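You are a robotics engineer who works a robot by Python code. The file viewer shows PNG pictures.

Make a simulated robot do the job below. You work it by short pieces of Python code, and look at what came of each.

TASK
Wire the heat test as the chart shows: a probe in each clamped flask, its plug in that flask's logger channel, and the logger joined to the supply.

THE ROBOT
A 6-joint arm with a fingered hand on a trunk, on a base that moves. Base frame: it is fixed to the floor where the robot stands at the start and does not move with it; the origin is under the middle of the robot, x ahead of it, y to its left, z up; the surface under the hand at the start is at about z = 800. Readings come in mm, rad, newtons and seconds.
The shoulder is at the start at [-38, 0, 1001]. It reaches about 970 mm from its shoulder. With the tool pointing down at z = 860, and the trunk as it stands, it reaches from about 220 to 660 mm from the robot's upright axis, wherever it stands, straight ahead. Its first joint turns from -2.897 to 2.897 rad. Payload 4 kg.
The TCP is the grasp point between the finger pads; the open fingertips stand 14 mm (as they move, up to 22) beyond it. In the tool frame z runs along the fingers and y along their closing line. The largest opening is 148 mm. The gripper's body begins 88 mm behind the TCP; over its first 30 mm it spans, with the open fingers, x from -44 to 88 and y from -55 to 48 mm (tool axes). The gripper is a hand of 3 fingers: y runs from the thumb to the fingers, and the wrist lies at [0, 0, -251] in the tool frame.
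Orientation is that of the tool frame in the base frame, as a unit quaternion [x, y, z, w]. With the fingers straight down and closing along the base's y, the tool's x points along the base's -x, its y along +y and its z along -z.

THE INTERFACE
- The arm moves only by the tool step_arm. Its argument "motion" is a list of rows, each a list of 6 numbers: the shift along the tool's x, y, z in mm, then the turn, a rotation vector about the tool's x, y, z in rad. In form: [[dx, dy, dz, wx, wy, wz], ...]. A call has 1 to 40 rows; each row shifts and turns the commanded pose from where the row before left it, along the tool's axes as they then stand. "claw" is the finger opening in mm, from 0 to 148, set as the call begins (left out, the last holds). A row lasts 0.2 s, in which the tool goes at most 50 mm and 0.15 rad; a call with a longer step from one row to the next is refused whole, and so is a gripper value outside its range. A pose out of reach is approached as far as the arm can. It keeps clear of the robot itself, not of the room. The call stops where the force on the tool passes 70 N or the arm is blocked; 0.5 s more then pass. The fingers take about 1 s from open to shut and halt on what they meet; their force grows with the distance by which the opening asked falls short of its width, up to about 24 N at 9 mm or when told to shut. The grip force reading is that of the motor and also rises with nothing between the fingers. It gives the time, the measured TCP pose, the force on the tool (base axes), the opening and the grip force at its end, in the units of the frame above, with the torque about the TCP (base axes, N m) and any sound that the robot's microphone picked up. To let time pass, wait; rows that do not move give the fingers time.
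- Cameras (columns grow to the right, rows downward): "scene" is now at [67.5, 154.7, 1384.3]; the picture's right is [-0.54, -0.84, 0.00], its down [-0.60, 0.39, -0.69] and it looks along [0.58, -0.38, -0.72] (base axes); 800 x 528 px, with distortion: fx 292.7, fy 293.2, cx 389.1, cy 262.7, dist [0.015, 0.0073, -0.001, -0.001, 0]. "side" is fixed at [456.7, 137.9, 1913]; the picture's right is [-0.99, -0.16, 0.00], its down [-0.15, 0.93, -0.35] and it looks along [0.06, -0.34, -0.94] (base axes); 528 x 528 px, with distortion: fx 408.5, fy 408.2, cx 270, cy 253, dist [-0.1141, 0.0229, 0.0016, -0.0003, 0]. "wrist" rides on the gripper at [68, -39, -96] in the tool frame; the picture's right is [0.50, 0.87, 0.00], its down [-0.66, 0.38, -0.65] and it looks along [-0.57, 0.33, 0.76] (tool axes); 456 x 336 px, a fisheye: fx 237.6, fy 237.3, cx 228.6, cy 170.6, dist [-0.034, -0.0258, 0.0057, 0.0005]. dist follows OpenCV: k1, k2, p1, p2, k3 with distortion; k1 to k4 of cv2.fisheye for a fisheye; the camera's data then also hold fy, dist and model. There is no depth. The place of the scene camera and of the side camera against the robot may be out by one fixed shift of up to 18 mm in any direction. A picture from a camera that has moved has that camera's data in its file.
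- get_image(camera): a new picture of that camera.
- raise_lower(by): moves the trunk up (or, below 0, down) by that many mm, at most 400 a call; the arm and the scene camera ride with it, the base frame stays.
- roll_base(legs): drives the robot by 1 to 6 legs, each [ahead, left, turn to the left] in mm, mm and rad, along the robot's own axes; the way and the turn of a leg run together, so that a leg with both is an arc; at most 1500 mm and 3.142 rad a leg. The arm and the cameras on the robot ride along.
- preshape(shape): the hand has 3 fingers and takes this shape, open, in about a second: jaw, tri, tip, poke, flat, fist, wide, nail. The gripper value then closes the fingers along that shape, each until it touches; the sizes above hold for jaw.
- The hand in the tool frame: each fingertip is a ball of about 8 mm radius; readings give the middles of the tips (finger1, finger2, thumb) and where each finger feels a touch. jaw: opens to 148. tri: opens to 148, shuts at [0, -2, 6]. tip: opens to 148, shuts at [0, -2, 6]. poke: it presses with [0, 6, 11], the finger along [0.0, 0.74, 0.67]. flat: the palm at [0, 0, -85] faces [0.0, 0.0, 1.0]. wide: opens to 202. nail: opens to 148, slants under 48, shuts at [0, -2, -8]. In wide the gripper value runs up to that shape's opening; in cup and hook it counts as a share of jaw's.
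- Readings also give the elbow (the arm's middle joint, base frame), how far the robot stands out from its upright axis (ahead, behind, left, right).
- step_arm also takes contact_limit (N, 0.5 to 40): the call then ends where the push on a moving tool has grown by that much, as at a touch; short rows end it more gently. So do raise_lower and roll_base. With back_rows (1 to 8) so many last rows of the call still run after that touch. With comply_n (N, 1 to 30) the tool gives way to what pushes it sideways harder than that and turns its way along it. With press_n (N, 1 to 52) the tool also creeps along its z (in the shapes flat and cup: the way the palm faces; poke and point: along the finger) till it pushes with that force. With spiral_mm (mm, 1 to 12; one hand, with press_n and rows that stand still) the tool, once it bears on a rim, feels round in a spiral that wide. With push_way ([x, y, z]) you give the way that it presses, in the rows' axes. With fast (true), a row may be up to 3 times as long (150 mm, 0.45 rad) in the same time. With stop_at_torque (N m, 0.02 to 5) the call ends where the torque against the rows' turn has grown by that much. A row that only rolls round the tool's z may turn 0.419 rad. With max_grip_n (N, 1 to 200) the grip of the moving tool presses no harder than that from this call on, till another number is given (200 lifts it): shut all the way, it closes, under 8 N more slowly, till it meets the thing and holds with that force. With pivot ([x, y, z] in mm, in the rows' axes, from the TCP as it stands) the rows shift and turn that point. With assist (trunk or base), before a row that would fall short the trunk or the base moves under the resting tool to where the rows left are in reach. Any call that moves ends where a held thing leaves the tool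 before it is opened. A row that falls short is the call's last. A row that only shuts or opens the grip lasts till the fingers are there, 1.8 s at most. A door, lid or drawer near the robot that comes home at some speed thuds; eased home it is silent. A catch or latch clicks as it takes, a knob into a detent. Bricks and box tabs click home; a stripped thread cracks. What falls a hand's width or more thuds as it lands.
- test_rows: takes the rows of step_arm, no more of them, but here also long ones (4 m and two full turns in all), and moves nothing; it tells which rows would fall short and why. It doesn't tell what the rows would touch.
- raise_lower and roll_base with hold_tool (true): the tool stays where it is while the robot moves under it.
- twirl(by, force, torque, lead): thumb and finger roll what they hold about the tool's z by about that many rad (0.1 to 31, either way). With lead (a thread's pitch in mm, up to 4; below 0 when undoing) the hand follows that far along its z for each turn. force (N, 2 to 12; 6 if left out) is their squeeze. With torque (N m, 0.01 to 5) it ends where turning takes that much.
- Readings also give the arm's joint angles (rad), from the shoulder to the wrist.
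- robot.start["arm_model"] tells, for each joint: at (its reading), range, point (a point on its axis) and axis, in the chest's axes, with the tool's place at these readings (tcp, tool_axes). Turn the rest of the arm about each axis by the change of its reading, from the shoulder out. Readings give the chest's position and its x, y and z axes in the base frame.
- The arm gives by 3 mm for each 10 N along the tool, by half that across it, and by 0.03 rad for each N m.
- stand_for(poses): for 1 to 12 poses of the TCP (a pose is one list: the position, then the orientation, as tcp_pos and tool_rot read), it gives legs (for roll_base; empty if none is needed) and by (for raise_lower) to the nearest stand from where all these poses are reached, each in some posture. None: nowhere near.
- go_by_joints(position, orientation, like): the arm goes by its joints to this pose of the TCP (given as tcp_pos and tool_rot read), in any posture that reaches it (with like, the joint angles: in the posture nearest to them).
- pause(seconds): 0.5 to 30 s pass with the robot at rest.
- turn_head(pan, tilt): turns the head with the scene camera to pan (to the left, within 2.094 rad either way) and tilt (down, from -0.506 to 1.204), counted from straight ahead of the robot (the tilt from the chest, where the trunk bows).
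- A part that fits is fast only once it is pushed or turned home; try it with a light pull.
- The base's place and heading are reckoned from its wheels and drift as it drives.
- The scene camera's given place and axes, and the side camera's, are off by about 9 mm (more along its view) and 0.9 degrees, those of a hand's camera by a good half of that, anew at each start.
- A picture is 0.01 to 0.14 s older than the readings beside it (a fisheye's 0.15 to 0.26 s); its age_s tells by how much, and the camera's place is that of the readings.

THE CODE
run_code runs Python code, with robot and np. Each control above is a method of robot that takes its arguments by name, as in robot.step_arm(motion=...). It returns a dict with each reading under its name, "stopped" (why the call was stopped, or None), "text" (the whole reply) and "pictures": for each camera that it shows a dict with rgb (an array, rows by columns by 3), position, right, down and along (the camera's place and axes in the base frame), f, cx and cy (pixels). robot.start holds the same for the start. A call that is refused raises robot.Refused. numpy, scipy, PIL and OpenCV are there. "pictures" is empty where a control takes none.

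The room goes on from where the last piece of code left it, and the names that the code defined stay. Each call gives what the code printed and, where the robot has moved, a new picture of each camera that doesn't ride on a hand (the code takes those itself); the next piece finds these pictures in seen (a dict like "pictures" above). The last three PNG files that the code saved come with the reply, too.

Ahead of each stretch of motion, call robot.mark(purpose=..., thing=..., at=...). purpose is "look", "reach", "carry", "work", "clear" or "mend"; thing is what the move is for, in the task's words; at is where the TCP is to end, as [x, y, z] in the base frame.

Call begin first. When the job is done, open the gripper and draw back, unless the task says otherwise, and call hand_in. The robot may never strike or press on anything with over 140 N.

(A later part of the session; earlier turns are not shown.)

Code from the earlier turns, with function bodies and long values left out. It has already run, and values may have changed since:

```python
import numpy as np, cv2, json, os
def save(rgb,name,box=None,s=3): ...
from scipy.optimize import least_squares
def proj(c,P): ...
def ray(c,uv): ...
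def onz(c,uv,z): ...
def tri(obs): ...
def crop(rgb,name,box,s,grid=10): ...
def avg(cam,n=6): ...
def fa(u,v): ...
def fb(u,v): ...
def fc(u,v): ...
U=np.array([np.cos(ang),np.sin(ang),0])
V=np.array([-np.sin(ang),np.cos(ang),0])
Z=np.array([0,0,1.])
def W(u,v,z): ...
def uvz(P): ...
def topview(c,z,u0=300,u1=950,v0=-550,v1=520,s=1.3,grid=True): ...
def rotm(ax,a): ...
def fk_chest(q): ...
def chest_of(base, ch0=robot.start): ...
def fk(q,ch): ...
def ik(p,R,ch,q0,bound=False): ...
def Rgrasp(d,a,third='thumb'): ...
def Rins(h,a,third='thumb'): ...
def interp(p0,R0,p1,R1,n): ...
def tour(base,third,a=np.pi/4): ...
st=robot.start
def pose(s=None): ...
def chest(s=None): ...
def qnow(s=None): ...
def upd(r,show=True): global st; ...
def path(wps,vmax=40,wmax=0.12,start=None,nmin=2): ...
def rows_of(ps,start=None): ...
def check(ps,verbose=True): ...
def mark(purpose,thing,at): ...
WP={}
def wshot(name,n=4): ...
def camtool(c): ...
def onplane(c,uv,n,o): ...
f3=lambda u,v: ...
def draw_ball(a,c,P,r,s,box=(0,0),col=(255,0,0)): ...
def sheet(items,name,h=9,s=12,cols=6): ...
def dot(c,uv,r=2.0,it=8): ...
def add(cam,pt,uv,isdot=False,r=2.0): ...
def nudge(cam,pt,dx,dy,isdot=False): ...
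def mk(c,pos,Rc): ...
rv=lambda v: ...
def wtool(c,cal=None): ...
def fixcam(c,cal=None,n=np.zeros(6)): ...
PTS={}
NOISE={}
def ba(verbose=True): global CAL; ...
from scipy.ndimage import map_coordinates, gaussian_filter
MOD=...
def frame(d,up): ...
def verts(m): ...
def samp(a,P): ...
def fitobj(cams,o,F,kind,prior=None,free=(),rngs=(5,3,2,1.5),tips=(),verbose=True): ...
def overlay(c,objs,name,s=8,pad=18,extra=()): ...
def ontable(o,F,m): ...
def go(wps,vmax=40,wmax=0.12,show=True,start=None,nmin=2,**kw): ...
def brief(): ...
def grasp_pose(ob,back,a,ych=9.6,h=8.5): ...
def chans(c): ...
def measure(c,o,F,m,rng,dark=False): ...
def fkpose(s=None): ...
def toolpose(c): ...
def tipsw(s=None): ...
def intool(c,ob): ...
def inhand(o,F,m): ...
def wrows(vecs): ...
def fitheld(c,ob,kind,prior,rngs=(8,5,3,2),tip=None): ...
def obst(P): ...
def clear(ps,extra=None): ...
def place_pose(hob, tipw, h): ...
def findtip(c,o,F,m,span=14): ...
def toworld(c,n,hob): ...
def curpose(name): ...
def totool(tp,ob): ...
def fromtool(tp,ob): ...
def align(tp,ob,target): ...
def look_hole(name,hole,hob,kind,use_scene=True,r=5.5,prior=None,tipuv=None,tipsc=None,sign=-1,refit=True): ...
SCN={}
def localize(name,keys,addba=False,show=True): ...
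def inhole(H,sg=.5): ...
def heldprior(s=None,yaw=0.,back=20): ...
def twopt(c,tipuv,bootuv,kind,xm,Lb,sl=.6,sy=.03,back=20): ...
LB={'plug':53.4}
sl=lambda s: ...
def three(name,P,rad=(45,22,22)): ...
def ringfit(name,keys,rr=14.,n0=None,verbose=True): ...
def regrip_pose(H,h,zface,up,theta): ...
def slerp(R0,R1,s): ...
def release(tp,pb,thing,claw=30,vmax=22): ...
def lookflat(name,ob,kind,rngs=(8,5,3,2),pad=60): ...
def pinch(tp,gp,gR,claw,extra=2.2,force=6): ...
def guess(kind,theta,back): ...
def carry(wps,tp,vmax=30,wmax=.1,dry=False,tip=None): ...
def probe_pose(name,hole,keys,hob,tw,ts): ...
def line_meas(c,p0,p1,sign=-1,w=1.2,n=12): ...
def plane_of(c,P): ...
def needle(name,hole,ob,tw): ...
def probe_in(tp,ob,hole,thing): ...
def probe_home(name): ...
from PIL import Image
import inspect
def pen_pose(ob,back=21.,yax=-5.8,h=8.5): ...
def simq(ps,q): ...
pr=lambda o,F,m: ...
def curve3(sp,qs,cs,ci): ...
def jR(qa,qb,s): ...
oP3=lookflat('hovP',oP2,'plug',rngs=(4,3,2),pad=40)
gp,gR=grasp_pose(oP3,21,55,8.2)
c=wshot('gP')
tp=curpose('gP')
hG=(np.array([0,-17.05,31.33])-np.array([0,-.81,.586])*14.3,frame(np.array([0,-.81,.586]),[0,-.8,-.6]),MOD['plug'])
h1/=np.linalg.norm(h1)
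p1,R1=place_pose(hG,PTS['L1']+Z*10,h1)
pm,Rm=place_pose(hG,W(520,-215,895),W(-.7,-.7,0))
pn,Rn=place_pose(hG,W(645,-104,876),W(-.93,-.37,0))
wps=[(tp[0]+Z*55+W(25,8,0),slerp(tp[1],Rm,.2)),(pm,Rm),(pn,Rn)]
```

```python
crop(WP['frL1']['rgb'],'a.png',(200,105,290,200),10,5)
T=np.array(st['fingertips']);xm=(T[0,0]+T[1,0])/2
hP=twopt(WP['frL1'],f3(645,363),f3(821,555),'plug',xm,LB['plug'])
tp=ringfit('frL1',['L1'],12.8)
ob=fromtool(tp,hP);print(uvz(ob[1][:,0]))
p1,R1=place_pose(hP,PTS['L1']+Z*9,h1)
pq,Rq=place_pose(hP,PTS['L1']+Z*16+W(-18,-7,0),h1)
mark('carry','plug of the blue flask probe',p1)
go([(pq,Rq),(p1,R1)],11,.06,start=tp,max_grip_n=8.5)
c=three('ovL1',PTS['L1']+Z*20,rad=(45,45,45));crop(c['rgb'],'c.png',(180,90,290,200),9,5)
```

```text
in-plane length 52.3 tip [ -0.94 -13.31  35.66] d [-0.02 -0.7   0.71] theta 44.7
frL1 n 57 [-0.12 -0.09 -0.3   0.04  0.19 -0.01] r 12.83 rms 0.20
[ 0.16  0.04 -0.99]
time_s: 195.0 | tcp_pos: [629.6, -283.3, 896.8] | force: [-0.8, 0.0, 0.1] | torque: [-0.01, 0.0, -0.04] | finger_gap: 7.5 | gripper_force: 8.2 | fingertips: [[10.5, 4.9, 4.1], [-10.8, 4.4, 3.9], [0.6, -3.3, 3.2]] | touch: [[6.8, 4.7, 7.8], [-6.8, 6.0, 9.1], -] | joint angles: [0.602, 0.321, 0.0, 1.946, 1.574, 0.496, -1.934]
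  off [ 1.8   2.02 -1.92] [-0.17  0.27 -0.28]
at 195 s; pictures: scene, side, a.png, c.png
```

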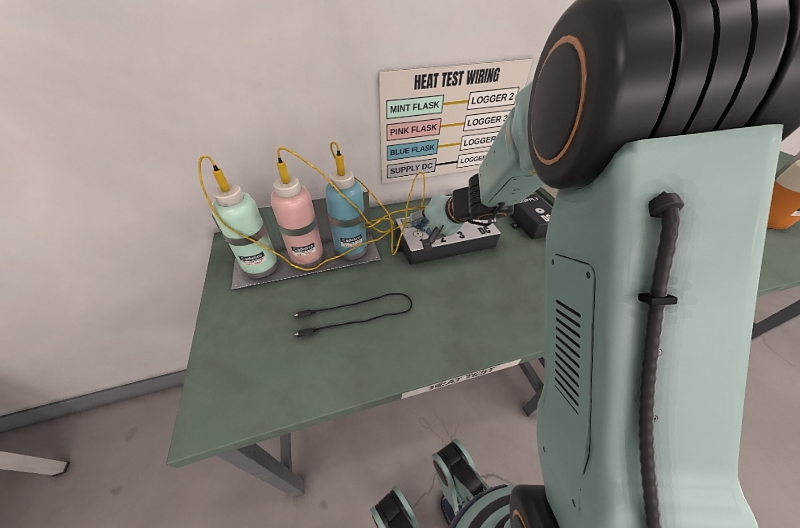

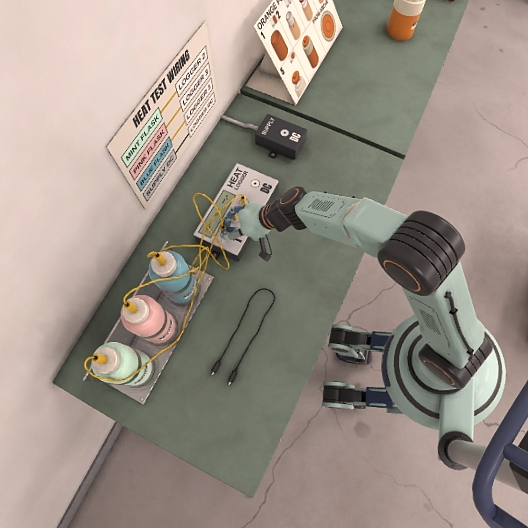

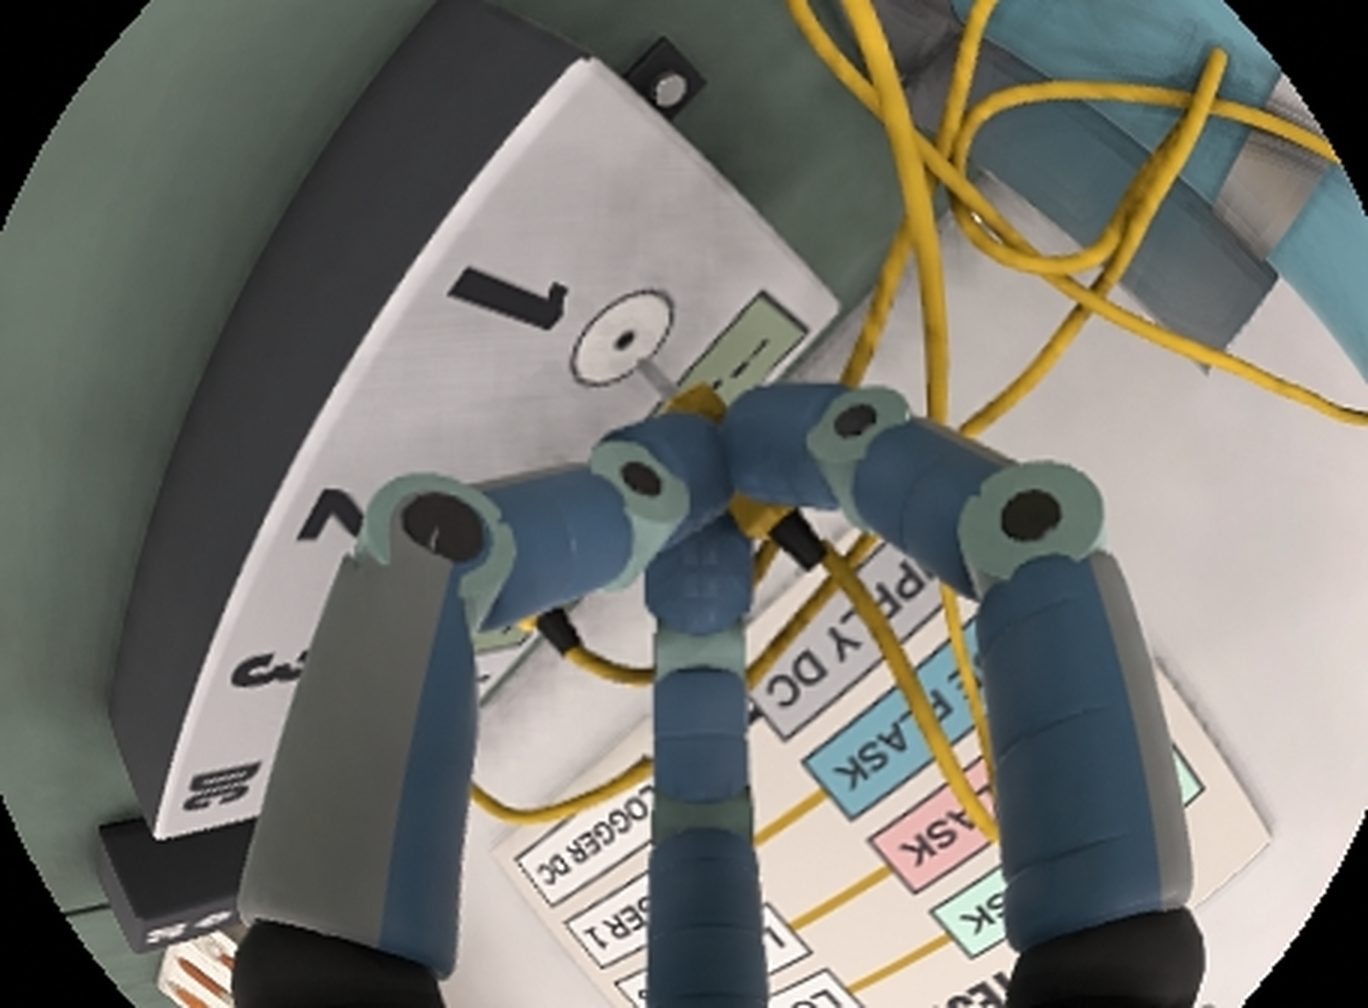

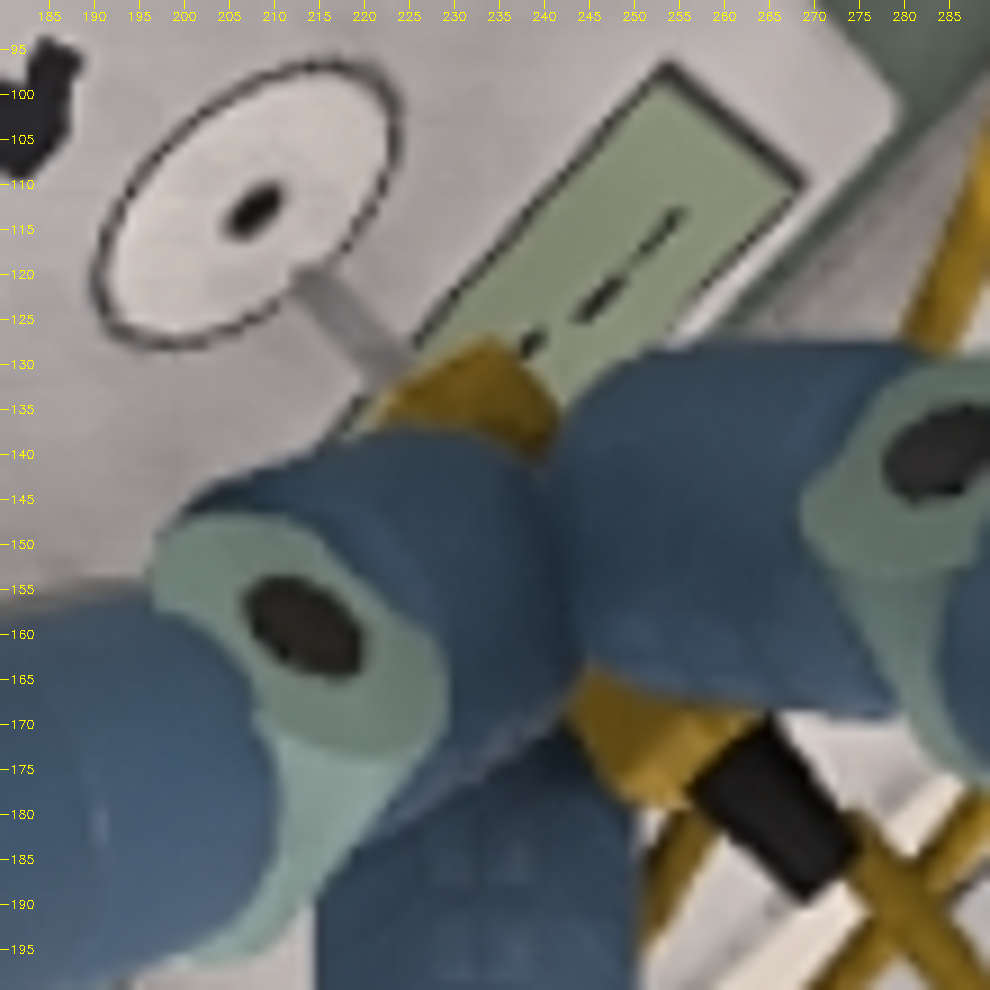

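```python
T=np.array(st['fingertips']);xm=(T[0,0]+T[1,0])/2
hP=twopt(WP['ovL1'],(212.8,120.2),(272.3,186.2),'plug',xm,LB['plug'])
tp=ringfit('ovL1',['L1'],12.8)
ob=fromtool(tp,hP);print(uvz(ob[0]+ob[1][:,0]*14.3-PTS['L1']),uvz(ob[1][:,0])*100)
cs=fixcam(SCN['ovL1']);cw=fixcam(WP['ovL1'],None,NOISE['ovL1']);overlay(cs,[ob],'b.png',s=16,pad=14,extra=[PTS['L1']]);overlay(cw,[ob],'a.png',s=9,pad=30,extra=[PTS['L1']])
al=align(tp,ob,PTS['L1']+Z*2.5);print(uvz(al[0]-tp[0]))
```

```text
in-plane length 53.2 tip [ -0.26 -14.73  33.68] d [-0.   -0.71  0.7 ] theta 45.6
ovL1 n 58 [-1.26 -1.62 -0.13 -0.01  0.17 -0.01] r 12.61 rms 0.20
[-1.55 -0.32  7.47] [ -2.44   0.65 -99.97]
[ 0.71  0.54 -5.26]
at 195 s; pictures: b.png, a.png
```

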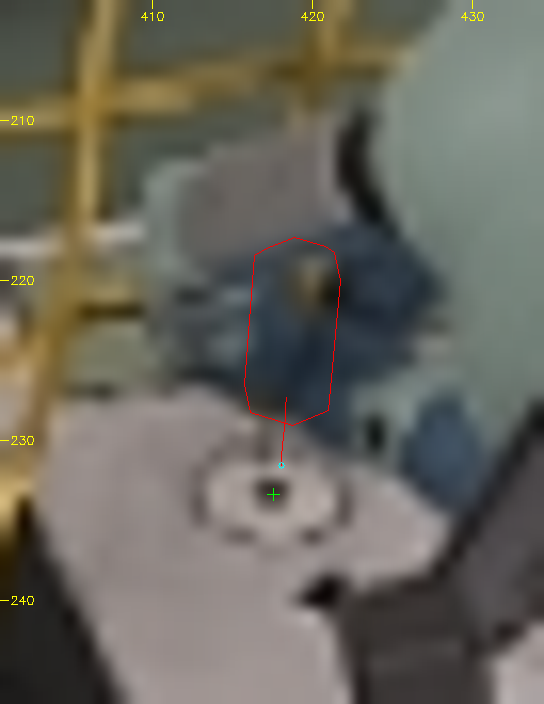

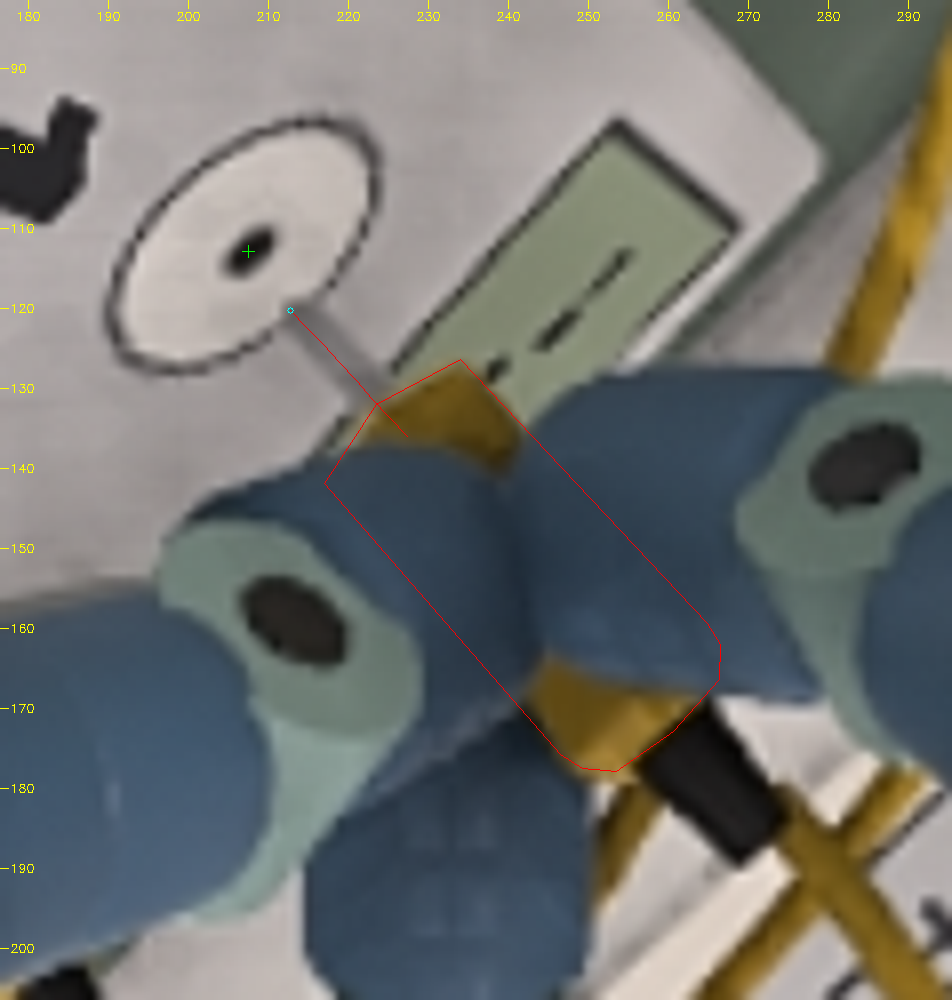

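```python
s12=avg('scene',12)
a=crop(s12['rgb'],'a.png',(407,220,429,242),24,2);b=crop(SCN['frL1']['rgb'],'a.png',(407,220,429,242),24,2)
Image.fromarray(np.hstack([a,b])).save('a.png')
np.set_printoptions(linewidth=160)
print(s12['rgb'][226:237,413:423].astype(float).mean(2).round(0));print(SCN['frL1']['rgb'][226:237,413:423].astype(float).mean(2).round(0))
print(proj(cs,[ob[0],ob[0]+ob[1][:,0]*14.3,PTS['L1']]))
```

```text
[[ 44.  39.  48.  53.  51.  48.  41.  45.  51.  48.]
 [118.  90.  56.  52.  49.  43.  44.  56.  58.  63.]
 [142. 140. 116.  69.  52.  44.  49.  56.  59.  67.]
 [134. 134. 136. 143.  94.  94.  81.  50.  54.  62.]
 [135. 130. 110. 111.  87. 110. 106.  82.  57.  57.]
 [130. 102. 116. 112.  82. 121. 104. 114.  95.  84.]
 [104. 131. 153. 159. 137. 155. 147. 146. 114. 116.]
 [108. 160. 156. 140.  58.  58. 149. 160. 149. 103.]
 [ 91. 157. 156. 156. 101. 100. 165. 165. 170.  88.]
 [102. 133. 143. 159. 161. 163. 163. 163. 134.  93.]
 [139. 134. 106. 103. 146. 157. 133.  82. 120. 143.]]
[[116. 105.  72.  69. 131. 157. 171. 170. 167. 161.]
 [151. 162. 166. 168. 165. 162. 160. 159. 159. 156.]
 [159. 161. 161. 161. 160. 160. 159. 158. 157. 156.]
 [161. 161. 163. 162. 162. 163. 164. 163. 160. 159.]
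 [163. 163. 147. 142. 161. 149. 140. 159. 164. 161.]
 [157. 128. 149. 143. 175. 156. 135. 153. 138. 164.]
 [132. 163. 193. 194. 197. 199. 197. 188. 135. 146.]
 [134. 192. 188. 175.  71.  79. 195. 194. 186. 130.]
 [119. 190. 190. 188. 120. 126. 195. 194. 200. 111.]
 [122. 157. 176. 196. 198. 197. 198. 198. 160. 119.]
 [160. 155. 124. 124. 178. 187. 160. 101. 142. 167.]]
[[418.39 227.32]
 [418.03 231.58]
 [417.54 233.38]]
at 195 s; pictures: a.png
```

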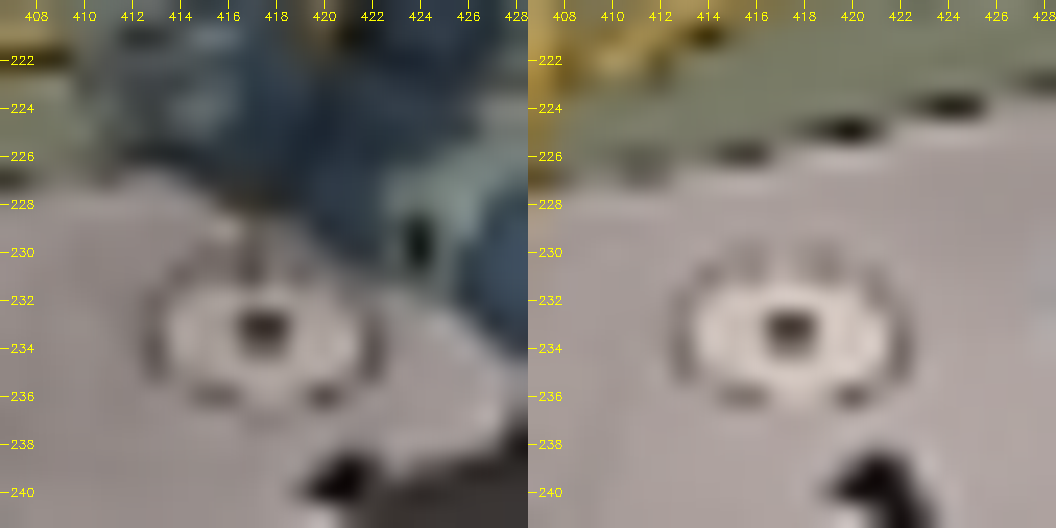

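```python
src=inspect.getsource(ringfit).replace('def ringfit(','def ringfit2(').replace('(x[6]-rr)/.3','(x[6]-rr)/.03').replace('[.9,.9,.9,.5,.5,.5]','[1.4,1.4,1.4,.5,.5,.5]');exec(src)
tp=ringfit2('ovL1',['L1'],12.8)
ob=fromtool(tp,hP);tip=ob[0]+ob[1][:,0]*14.3;print(uvz(tip-PTS['L1']),uvz(ob[1][:,0])*100,proj(cs,[tip]))
cw=fixcam(WP['ovL1'],None,NOISE['ovL1']);t2,r=tri([(cw,(212.8,120.2)),(cs,(417.15,231.7))]);print(uvz(t2-PTS['L1']),r,uvz(ray(cw,(212.8,120.2))))
```

```text
ovL1 n 58 [-2.69 -0.79  0.92 -0.    0.13 -0.01] r 12.79 rms 0.20
[-3.16  0.05  8.52] [ -2.43   0.66 -99.97] [[418.13 231.67]]
[ 3.07 -0.57  4.14] [array([ 0.3, -1.6]), array([ 0.3, -0.2])] [ 0.84 -0.2  -0.51]
at 195 s; pictures: none, as the robot has not moved
```

```python
print(list(WP.keys()),list(NOISE.keys()))
def ortho(name,n=None,u0=635,u1=785,v0=-215,v1=-35,s=5,z=None):
    cw=fixcam(WP[name],None,NOISE.get(name) if n is None else n)
    return topview(cw,z or PTS['L1'][2],u0,u1,v0,v1,s,grid=False)
names=[k for k in WP if k in NOISE and np.linalg.norm(WP[k]['tool'][0]-PTS['L2'])<120];print(names)
ims=[cv2.putText(cv2.resize(ortho(k),None,fx=.5,fy=.5),k,(5,15),0,.5,(255,0,0),1) for k in names][-12:]
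while len(ims)%3: ims.append(ims[0]*0)
Image.fromarray(np.vstack([np.hstack(ims[i:i+3]) for i in range(0,len(ims),3)])).save('a.png')
```

```text
['start', 'rolled', 'preA', 'hovA', 'lowA', 'gripA', 'liftA', 'liftA2', 'downA', 'gripA2', 'liftA3', 'liftA4', 'ovMint', 'ovMint2', 'inMint', 'inMint2', 'reMint', 'reMint2', 'reMint3', 'reMint4', 'offMint', 'preAp', 'hovAp', 'gripAp', 'liftAp', 'ovL2', 'ovL2b', 'inL2', 'inL2b', 'inL2c', 'inL2d', 'inL2e', 'inL2f', 'inL2g', 'reL2', 'reL2b', 'offL2', 'hovB', 'gripB', 'ovPink', 'ovPink2', 'inPink', 'rePink', 'homePink', 'offPink', 'hovBp', 'gripBp', 'midB', 'ovL3', 'ovL3b', 'inL3', 'inL3b', 'rgL3', 'hmL3', 'hovC', 'gC', 'midC', 'ovB', 'ovB2', 'inB', 'rgB', 'hmB', 'preP', 'hovP', 'gP', 'frL1', 'ovL1'] ['SC0', 'SC1', 'SI', 'start', 'rolled', 'preA', 'ovMint', 'scM', 'ovMint2', 'inMint2', 'ovL2', 'ovL2b', 'inL2', 'inL2b', 'inL2c', 'inL2d', 'inL2f', 'inL2g', 'reL2', 'reL2b', 'ovPink', 'ovPink2', 'ovL3', 'ovL3b', 'inL3', 'inL3b', 'rgL3', 'hmL3', 'ovB', 'ovB2', 'inB', 'frL1', 'ovL1']
['ovL2', 'ovL2b', 'inL2', 'inL2b', 'inL2c', 'inL2d', 'inL2f', 'inL2g', 'reL2', 'reL2b', 'ovL3', 'ovL3b', 'inL3', 'inL3b', 'rgL3', 'hmL3', 'frL1', 'ovL1']
at 195 s; pictures: a.png
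```

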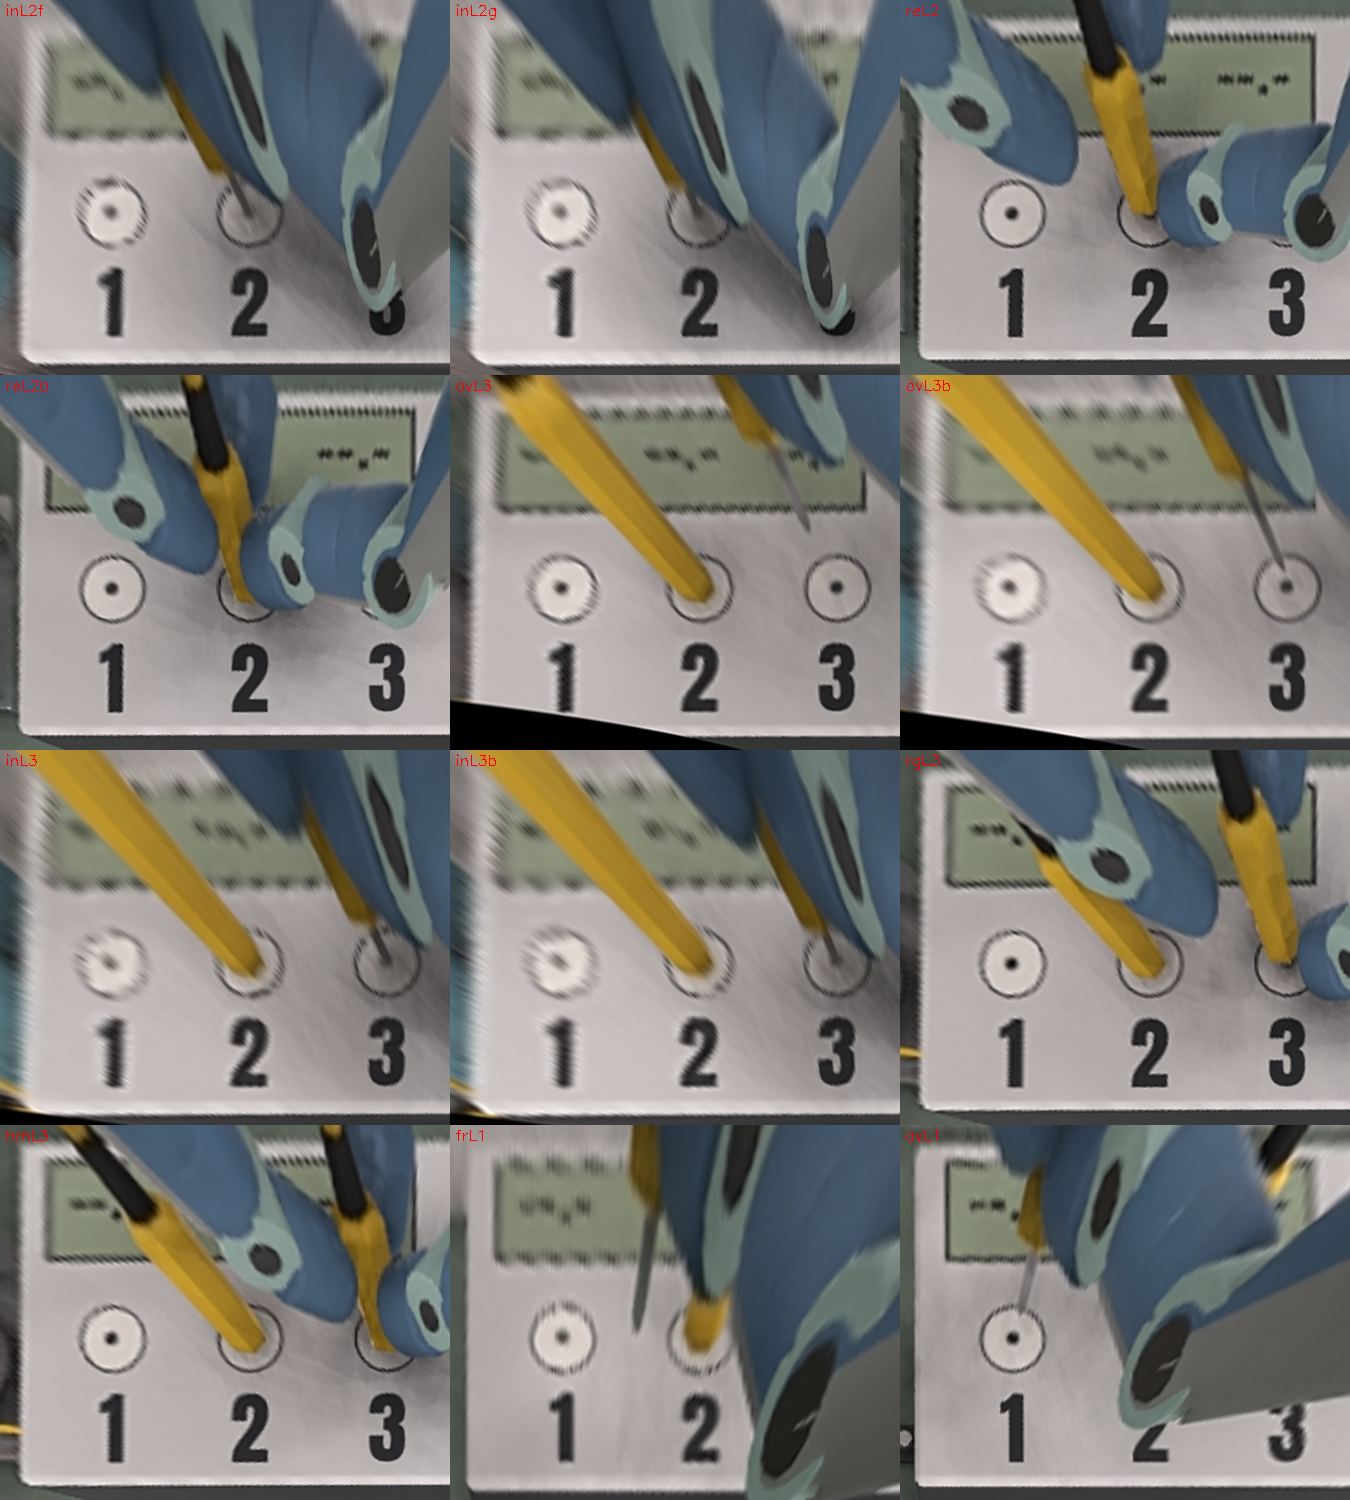

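```python
BOX=(643,778,-297,-43);SS=3
def okmask(c):
    yel,lin,fing=chans(c);bad=(cv2.dilate(fing.astype(np.uint8),np.ones((5,5)))>0)|(cv2.dilate((yel>35).astype(np.uint8),np.ones((5,5)))>0)
    bad|=FM;yy,xx=np.mgrid[:336,:456];bad|=np.hypot(xx-228.6,yy-170.6)>222;bad[:2]=True;bad[-2:]=True
    return ~bad
FM=np.zeros((336,456),np.uint8)
cv2.fillPoly(FM,[np.array([(60,336),(75,270),(112,160),(140,145),(175,120),(215,118),(222,170),(205,200),(168,222),(166,336)]),np.array([(395,160),(412,336),(318,336),(318,205),(290,175),(290,120),(320,115)]),np.array([(212,170),(258,170),(260,336),(210,336)])],1);FM=FM>0
us=np.arange(BOX[0],BOX[1],1/SS);vs=np.arange(BOX[2],BOX[3],1/SS);uu,vv=np.meshgrid(us,vs,indexing='ij');GP=uu[...,None]*U+vv[...,None]*V+PTS['L2'][2]*Z
acc=np.zeros(uu.shape);wt=np.zeros(uu.shape)
for k in['reL2','reL2b','rgL3','hmL3']:
    c=WP[k];m=proj(fixcam(c,None,NOISE[k]),GP.reshape(-1,3));lin=c['rgb'].astype(np.float32).mean(2)
    ins=(m[:,0]>1)&(m[:,0]<454)&(m[:,1]>1)&(m[:,1]<334)
    w=((samp(okmask(c).astype(np.float32),m)>.99)&ins).reshape(uu.shape);I=samp(lin,m).reshape(uu.shape);acc+=I*w;wt+=w
REF=acc/np.maximum(wt,1);RW=wt>0
def hpf(I,w,s=9,s0=1.5):
    w=w.astype(float);return gaussian_filter(I*w,s0)/np.maximum(gaussian_filter(w,s0),1e-3)/np.maximum(gaussian_filter(I*w,s)/np.maximum(gaussian_filter(w,s),1e-3),1)-1
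def topfit(name,n0=None,show=None):
    c=WP[name];lin=c['rgb'].astype(np.float32).mean(2);ok=okmask(c).astype(np.float32);n=np.zeros(6) if n0 is None else n0.copy()
    for s0 in(4,2):
        m=proj(fixcam(c,None,n),GP.reshape(-1,3));ins=(m[:,0]>3)&(m[:,0]<452)&(m[:,1]>3)&(m[:,1]<332)
        w=((samp(ok,m)>.99)&ins).reshape(uu.shape)&RW;w=cv2.erode(w.astype(np.uint8),np.ones((7,7)))>0
        Rf=hpf(REF,w,s0=s0);sel=w.copy();sel[1::2]=False;sel[:,1::2]=False
        def f(x):
            I=samp(lin,proj(fixcam(c,None,x),GP.reshape(-1,3))).reshape(uu.shape);return np.r_[(hpf(I,w,s0=s0)-Rf)[sel]/.15,x/[1.5,1.5,1.5,.6,.6,.6]]
        s=least_squares(f,n,diff_step=None,x_scale=1,loss='soft_l1',jac=lambda x:np.array([(f(x+e*.15)-f(x-e*.15))/.3 for e in np.eye(6)]).T,max_nfev=8);n=s.x
    print(name,'topfit',n,'rms %.3f'%np.sqrt(np.mean(s.fun**2)));NOISE[name]=n
    if show:
        I=samp(lin,proj(fixcam(c,None,n),GP.reshape(-1,3))).reshape(uu.shape)
        Image.fromarray(np.clip(np.dstack([(hpf(I,w)*200+128)*w,(hpf(REF,w)*200+128)*w,(hpf(REF,w)*200+128)*w]),0,255).astype(np.uint8)[::-1,::-1]).resize((1524,810)).save(show)
    return curpose(name)
tp=topfit('ovL1',np.array([-1.26,-1.62,-.13,0,.17,0]),'a.png')
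ob=fromtool(tp,hP);tip=ob[0]+ob[1][:,0]*14.3;print(uvz(tip-PTS['L1']),uvz(ob[1][:,0])*100,proj(cs,[tip]),proj(fixcam(WP['ovL1'],None,NOISE['ovL1']),PTS['L1']),dot(WP['ovL1'],(207.8,113),4))
```

```text
ovL1 topfit [-2.41 -0.73  0.54 -1.89 -0.72 -1.04] rms 0.435
[-2.73 -0.03  8.19] [ -1.97   0.15 -99.98] [[418.1  231.67]] [[207.51 112.87]] [207.86 112.97]
at 195 s; pictures: a.png
```

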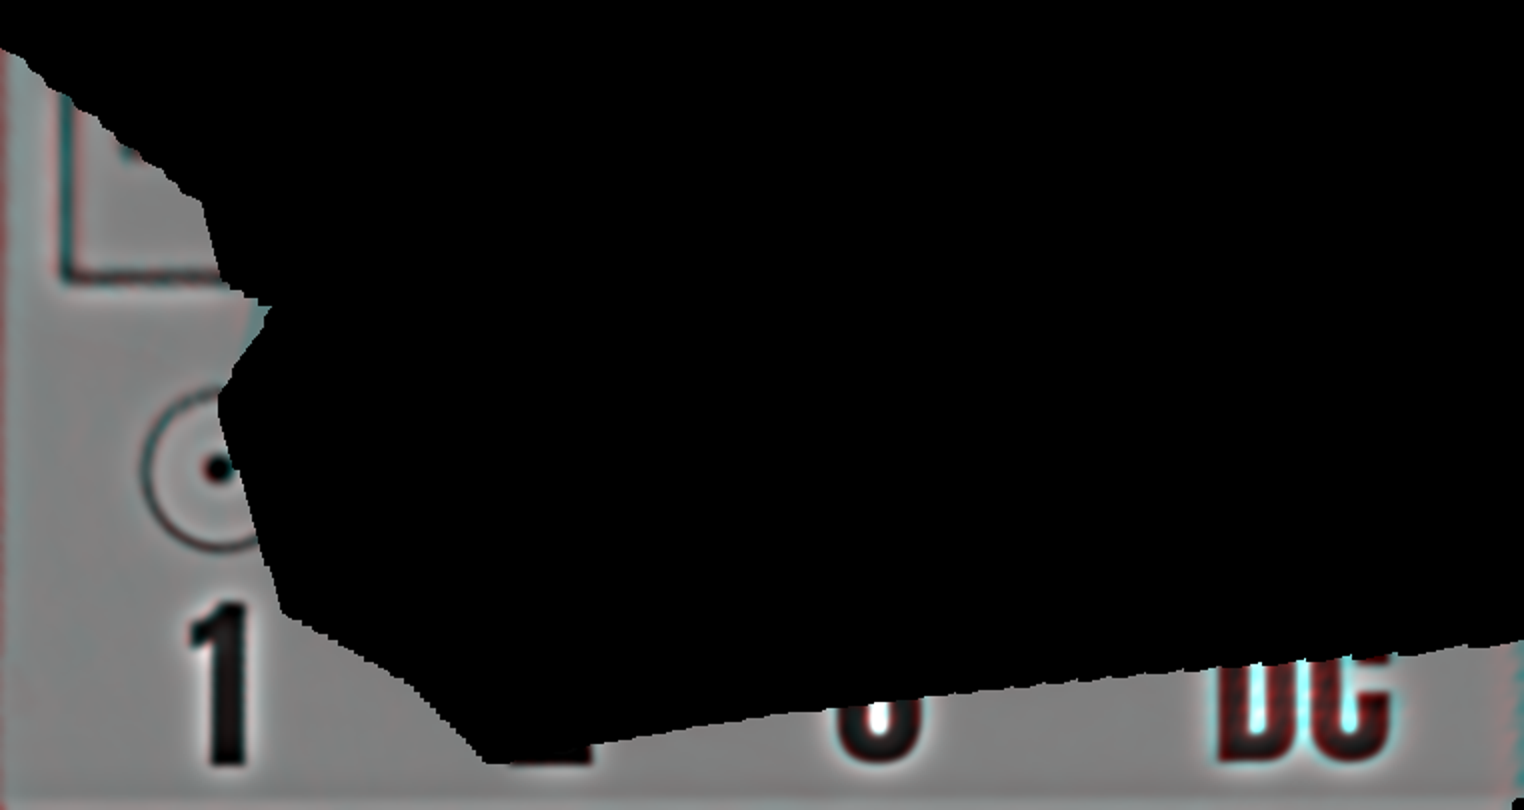

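```python
al=align(tp,ob,PTS['L1']+Z*2.5+W(0,-.2,0))
go([al],5,.04,start=tp)
c=wshot('ovL1b');tp=ringfit2('ovL1b',['L1'],12.8);tp=topfit('ovL1b',NOISE['ovL1b'])
ob=fromtool(tp,hP);cw=fixcam(c,None,NOISE['ovL1b'])
print('pred tip-hole',uvz(ob[0]+ob[1][:,0]*14.3-PTS['L1']))
overlay(cw,[ob],'a.png',s=10,pad=30,extra=[PTS['L1']]);crop(avg('scene',8)['rgb'],'b.png',(407,220,429,242),24,2)
```

```text
time_s: 196.1 | tcp_pos: [631.7, -286.0, 891.2] | force: [-0.3, -0.4, 0.1] | torque: [-0.04, 0.0, -0.05] | finger_gap: 7.5 | gripper_force: 8.7 | fingertips: [[10.5, 4.9, 4.1], [-10.8, 4.4, 3.9], [0.6, -3.3, 3.2]] | touch: [[6.2, 5.0, 8.0], [-5.3, 6.0, 9.3], -] | joint angles: [0.607, 0.339, 0.0, 1.951, 1.648, 0.513, -2.019]
  off [ 2.13 -0.51 -0.37] [0.69 0.13 0.67]
ovL1b n 57 [-0.04  0.66 -0.26  0.04  0.14  0.  ] r 12.80 rms 0.17
ovL1b topfit [ 0.77  0.25 -1.04 -1.4  -1.32 -1.1 ] rms 0.466
pred tip-hole [2.69 0.57 1.61]
at 196 s; pictures: scene, side, a.png, b.png
```

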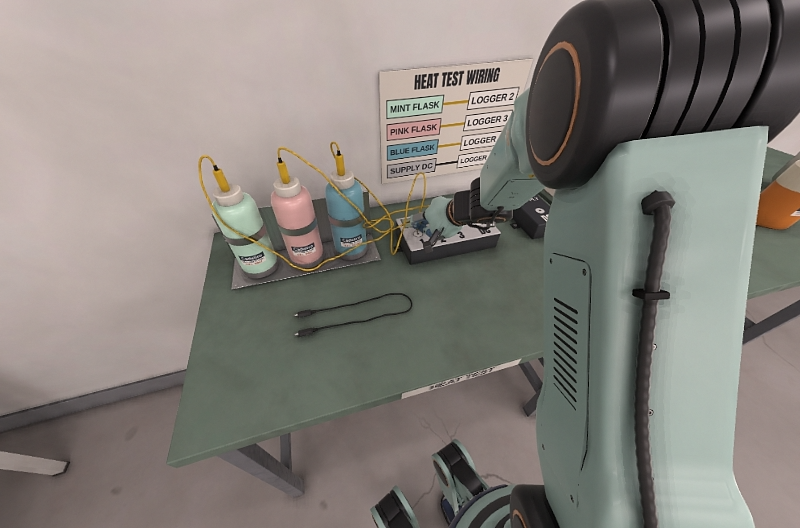

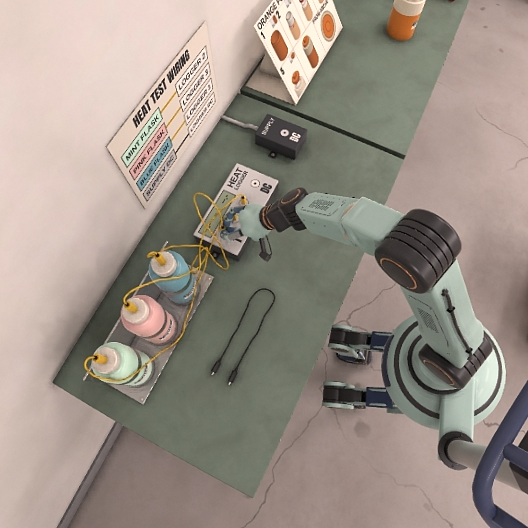

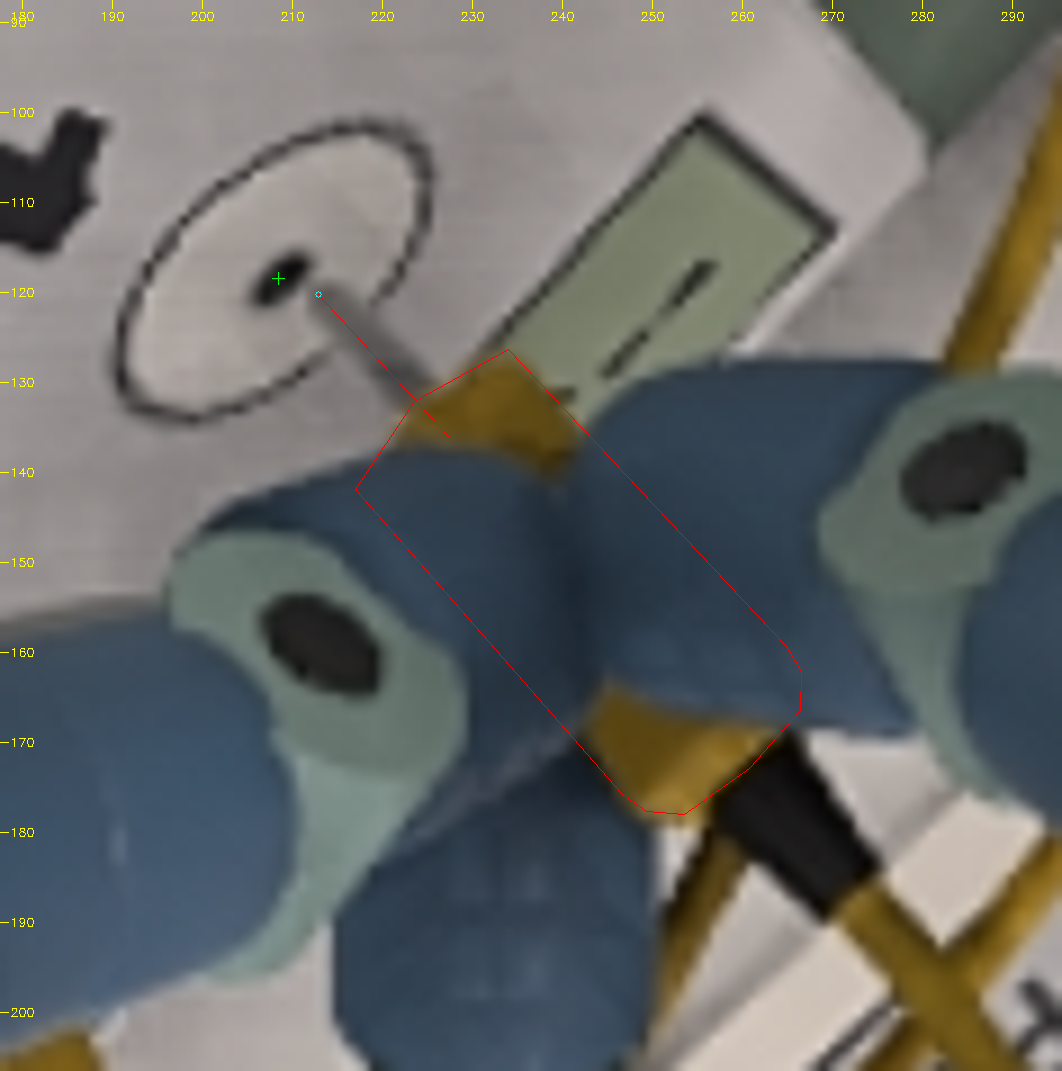

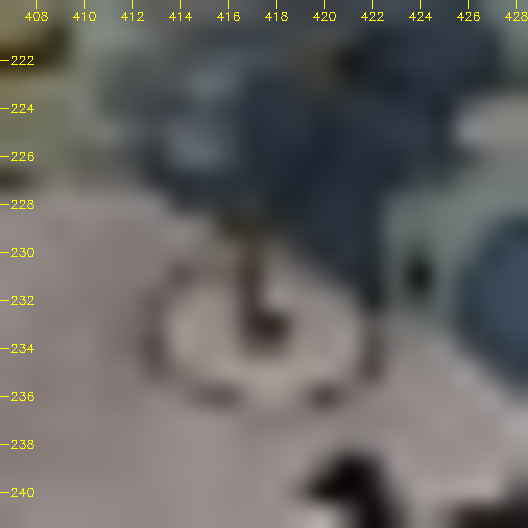

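```python
mark('work','plug of the blue flask probe',tp[0]-Z*16)
upd(robot.step_arm(motion=wrows([W(-1.3,-.35,0),W(-1.,-.25,-.3),-Z*1.2,-Z*1.3,-Z*1.3]),contact_limit=2.5,max_grip_n=10),False);brief()
c=wshot('inL1');tp=ringfit2('inL1',['L1'],12.8);tp=topfit('inL1',NOISE['inL1'])
ob=fromtool(tp,hP);cw=fixcam(c,None,NOISE['inL1'])
print('pred tip-hole',uvz(ob[0]+ob[1][:,0]*14.3-PTS['L1']))
overlay(cw,[ob],'a.png',s=10,pad=30,extra=[PTS['L1']])
```

```text
time_s: 197.3 | tcp_pos: [628.7, -286.0, 889.0] | force: [-0.3, -0.1, 0.3] | torque: [0.01, -0.02, -0.02] | finger_gap: 6.9 | gripper_force: 9.9 | fingertips: [[10.5, 4.9, 4.1], [-10.8, 4.4, 3.9], [0.6, -3.3, 3.2]] | touch: [[6.3, 4.2, 8.5], [-5.4, 5.9, 8.4], -] | joint angles: [0.609, 0.342, 0.0, 1.962, 1.669, 0.515, -2.044]
inL1 n 56 [0.01 1.01 0.43 0.02 0.13 0.01] r 12.80 rms 0.18
inL1 topfit [ 1.02  0.57 -0.46 -1.98 -1.38 -1.29] rms 0.442
pred tip-hole [ 0.4   0.14 -0.53]
at 197 s; pictures: scene, side, a.png
```

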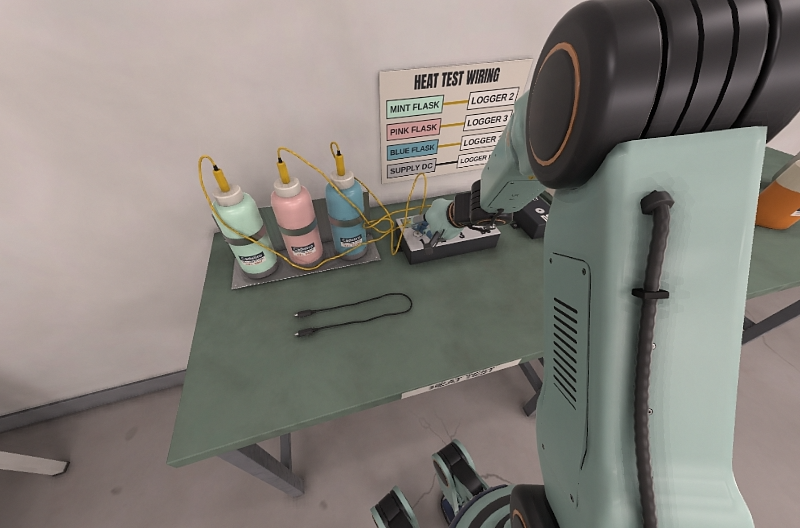

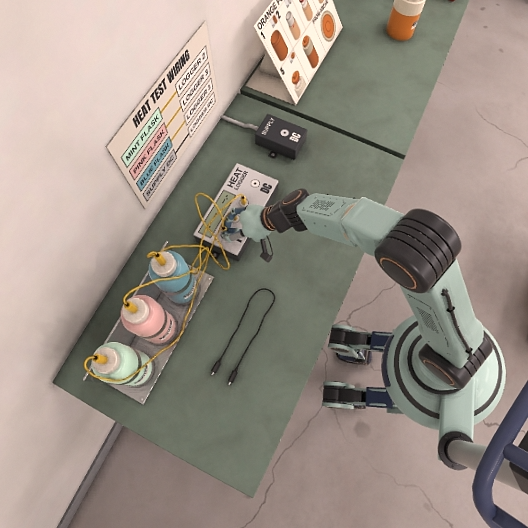

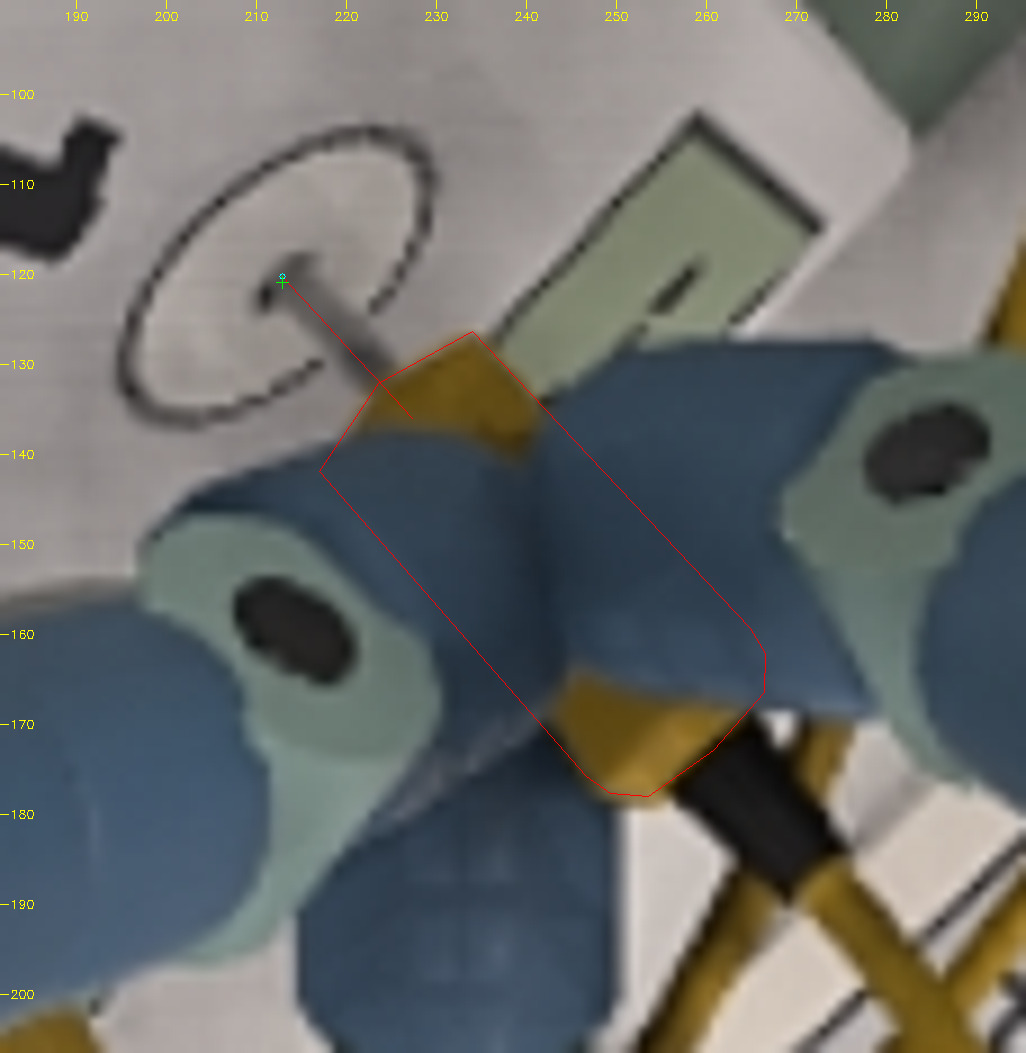

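```python
upd(robot.step_arm(motion=wrows([W(-.2,0,-1.6)]+[-Z*1.8]*7),contact_limit=5.5),False);brief()
c=wshot('inL1b');tp=ringfit2('inL1b',['L1'],12.8);tp=topfit('inL1b',NOISE['inL1b'])
ob=fromtool(tp,hP);cw=fixcam(c,None,NOISE['inL1b'])
print('pred tip-hole',uvz(ob[0]+ob[1][:,0]*14.3-PTS['L1']),uvz(tp[0]-PTS['L1']))
overlay(cw,[ob],'a.png',s=10,pad=30,extra=[PTS['L1']])
```

```text
time_s: 199.4 | tcp_pos: [626.8, -285.2, 878.7] | force: [0.2, -0.1, 1.3] | torque: [-0.01, -0.02, 0.06] | finger_gap: 5.4 | gripper_force: 10.2 | fingertips: [[10.5, 4.9, 4.1], [-10.8, 4.4, 3.9], [0.0, -2.2, 2.6]] | touch: [-, [-6.2, 5.4, 9.2], -] | joint angles: [0.607, 0.358, 0.0, 1.969, 1.712, 0.517, -2.093] | stopped in row 8: the force on the tool changed by as much as was asked; the commanded pose now lies on the row's line, as far along as the tool got
inL1b n 35 [0.47 0.58 0.18 0.02 0.05 0.  ] r 12.80 rms 0.15
inL1b topfit [ 1.67 -0.15 -0.66 -1.4  -1.06 -1.76] rms 0.283
pred tip-hole [ -0.78   0.14 -10.38] [-13.99  -4.02  23.66]
at 199 s; pictures: scene, side, a.png
```

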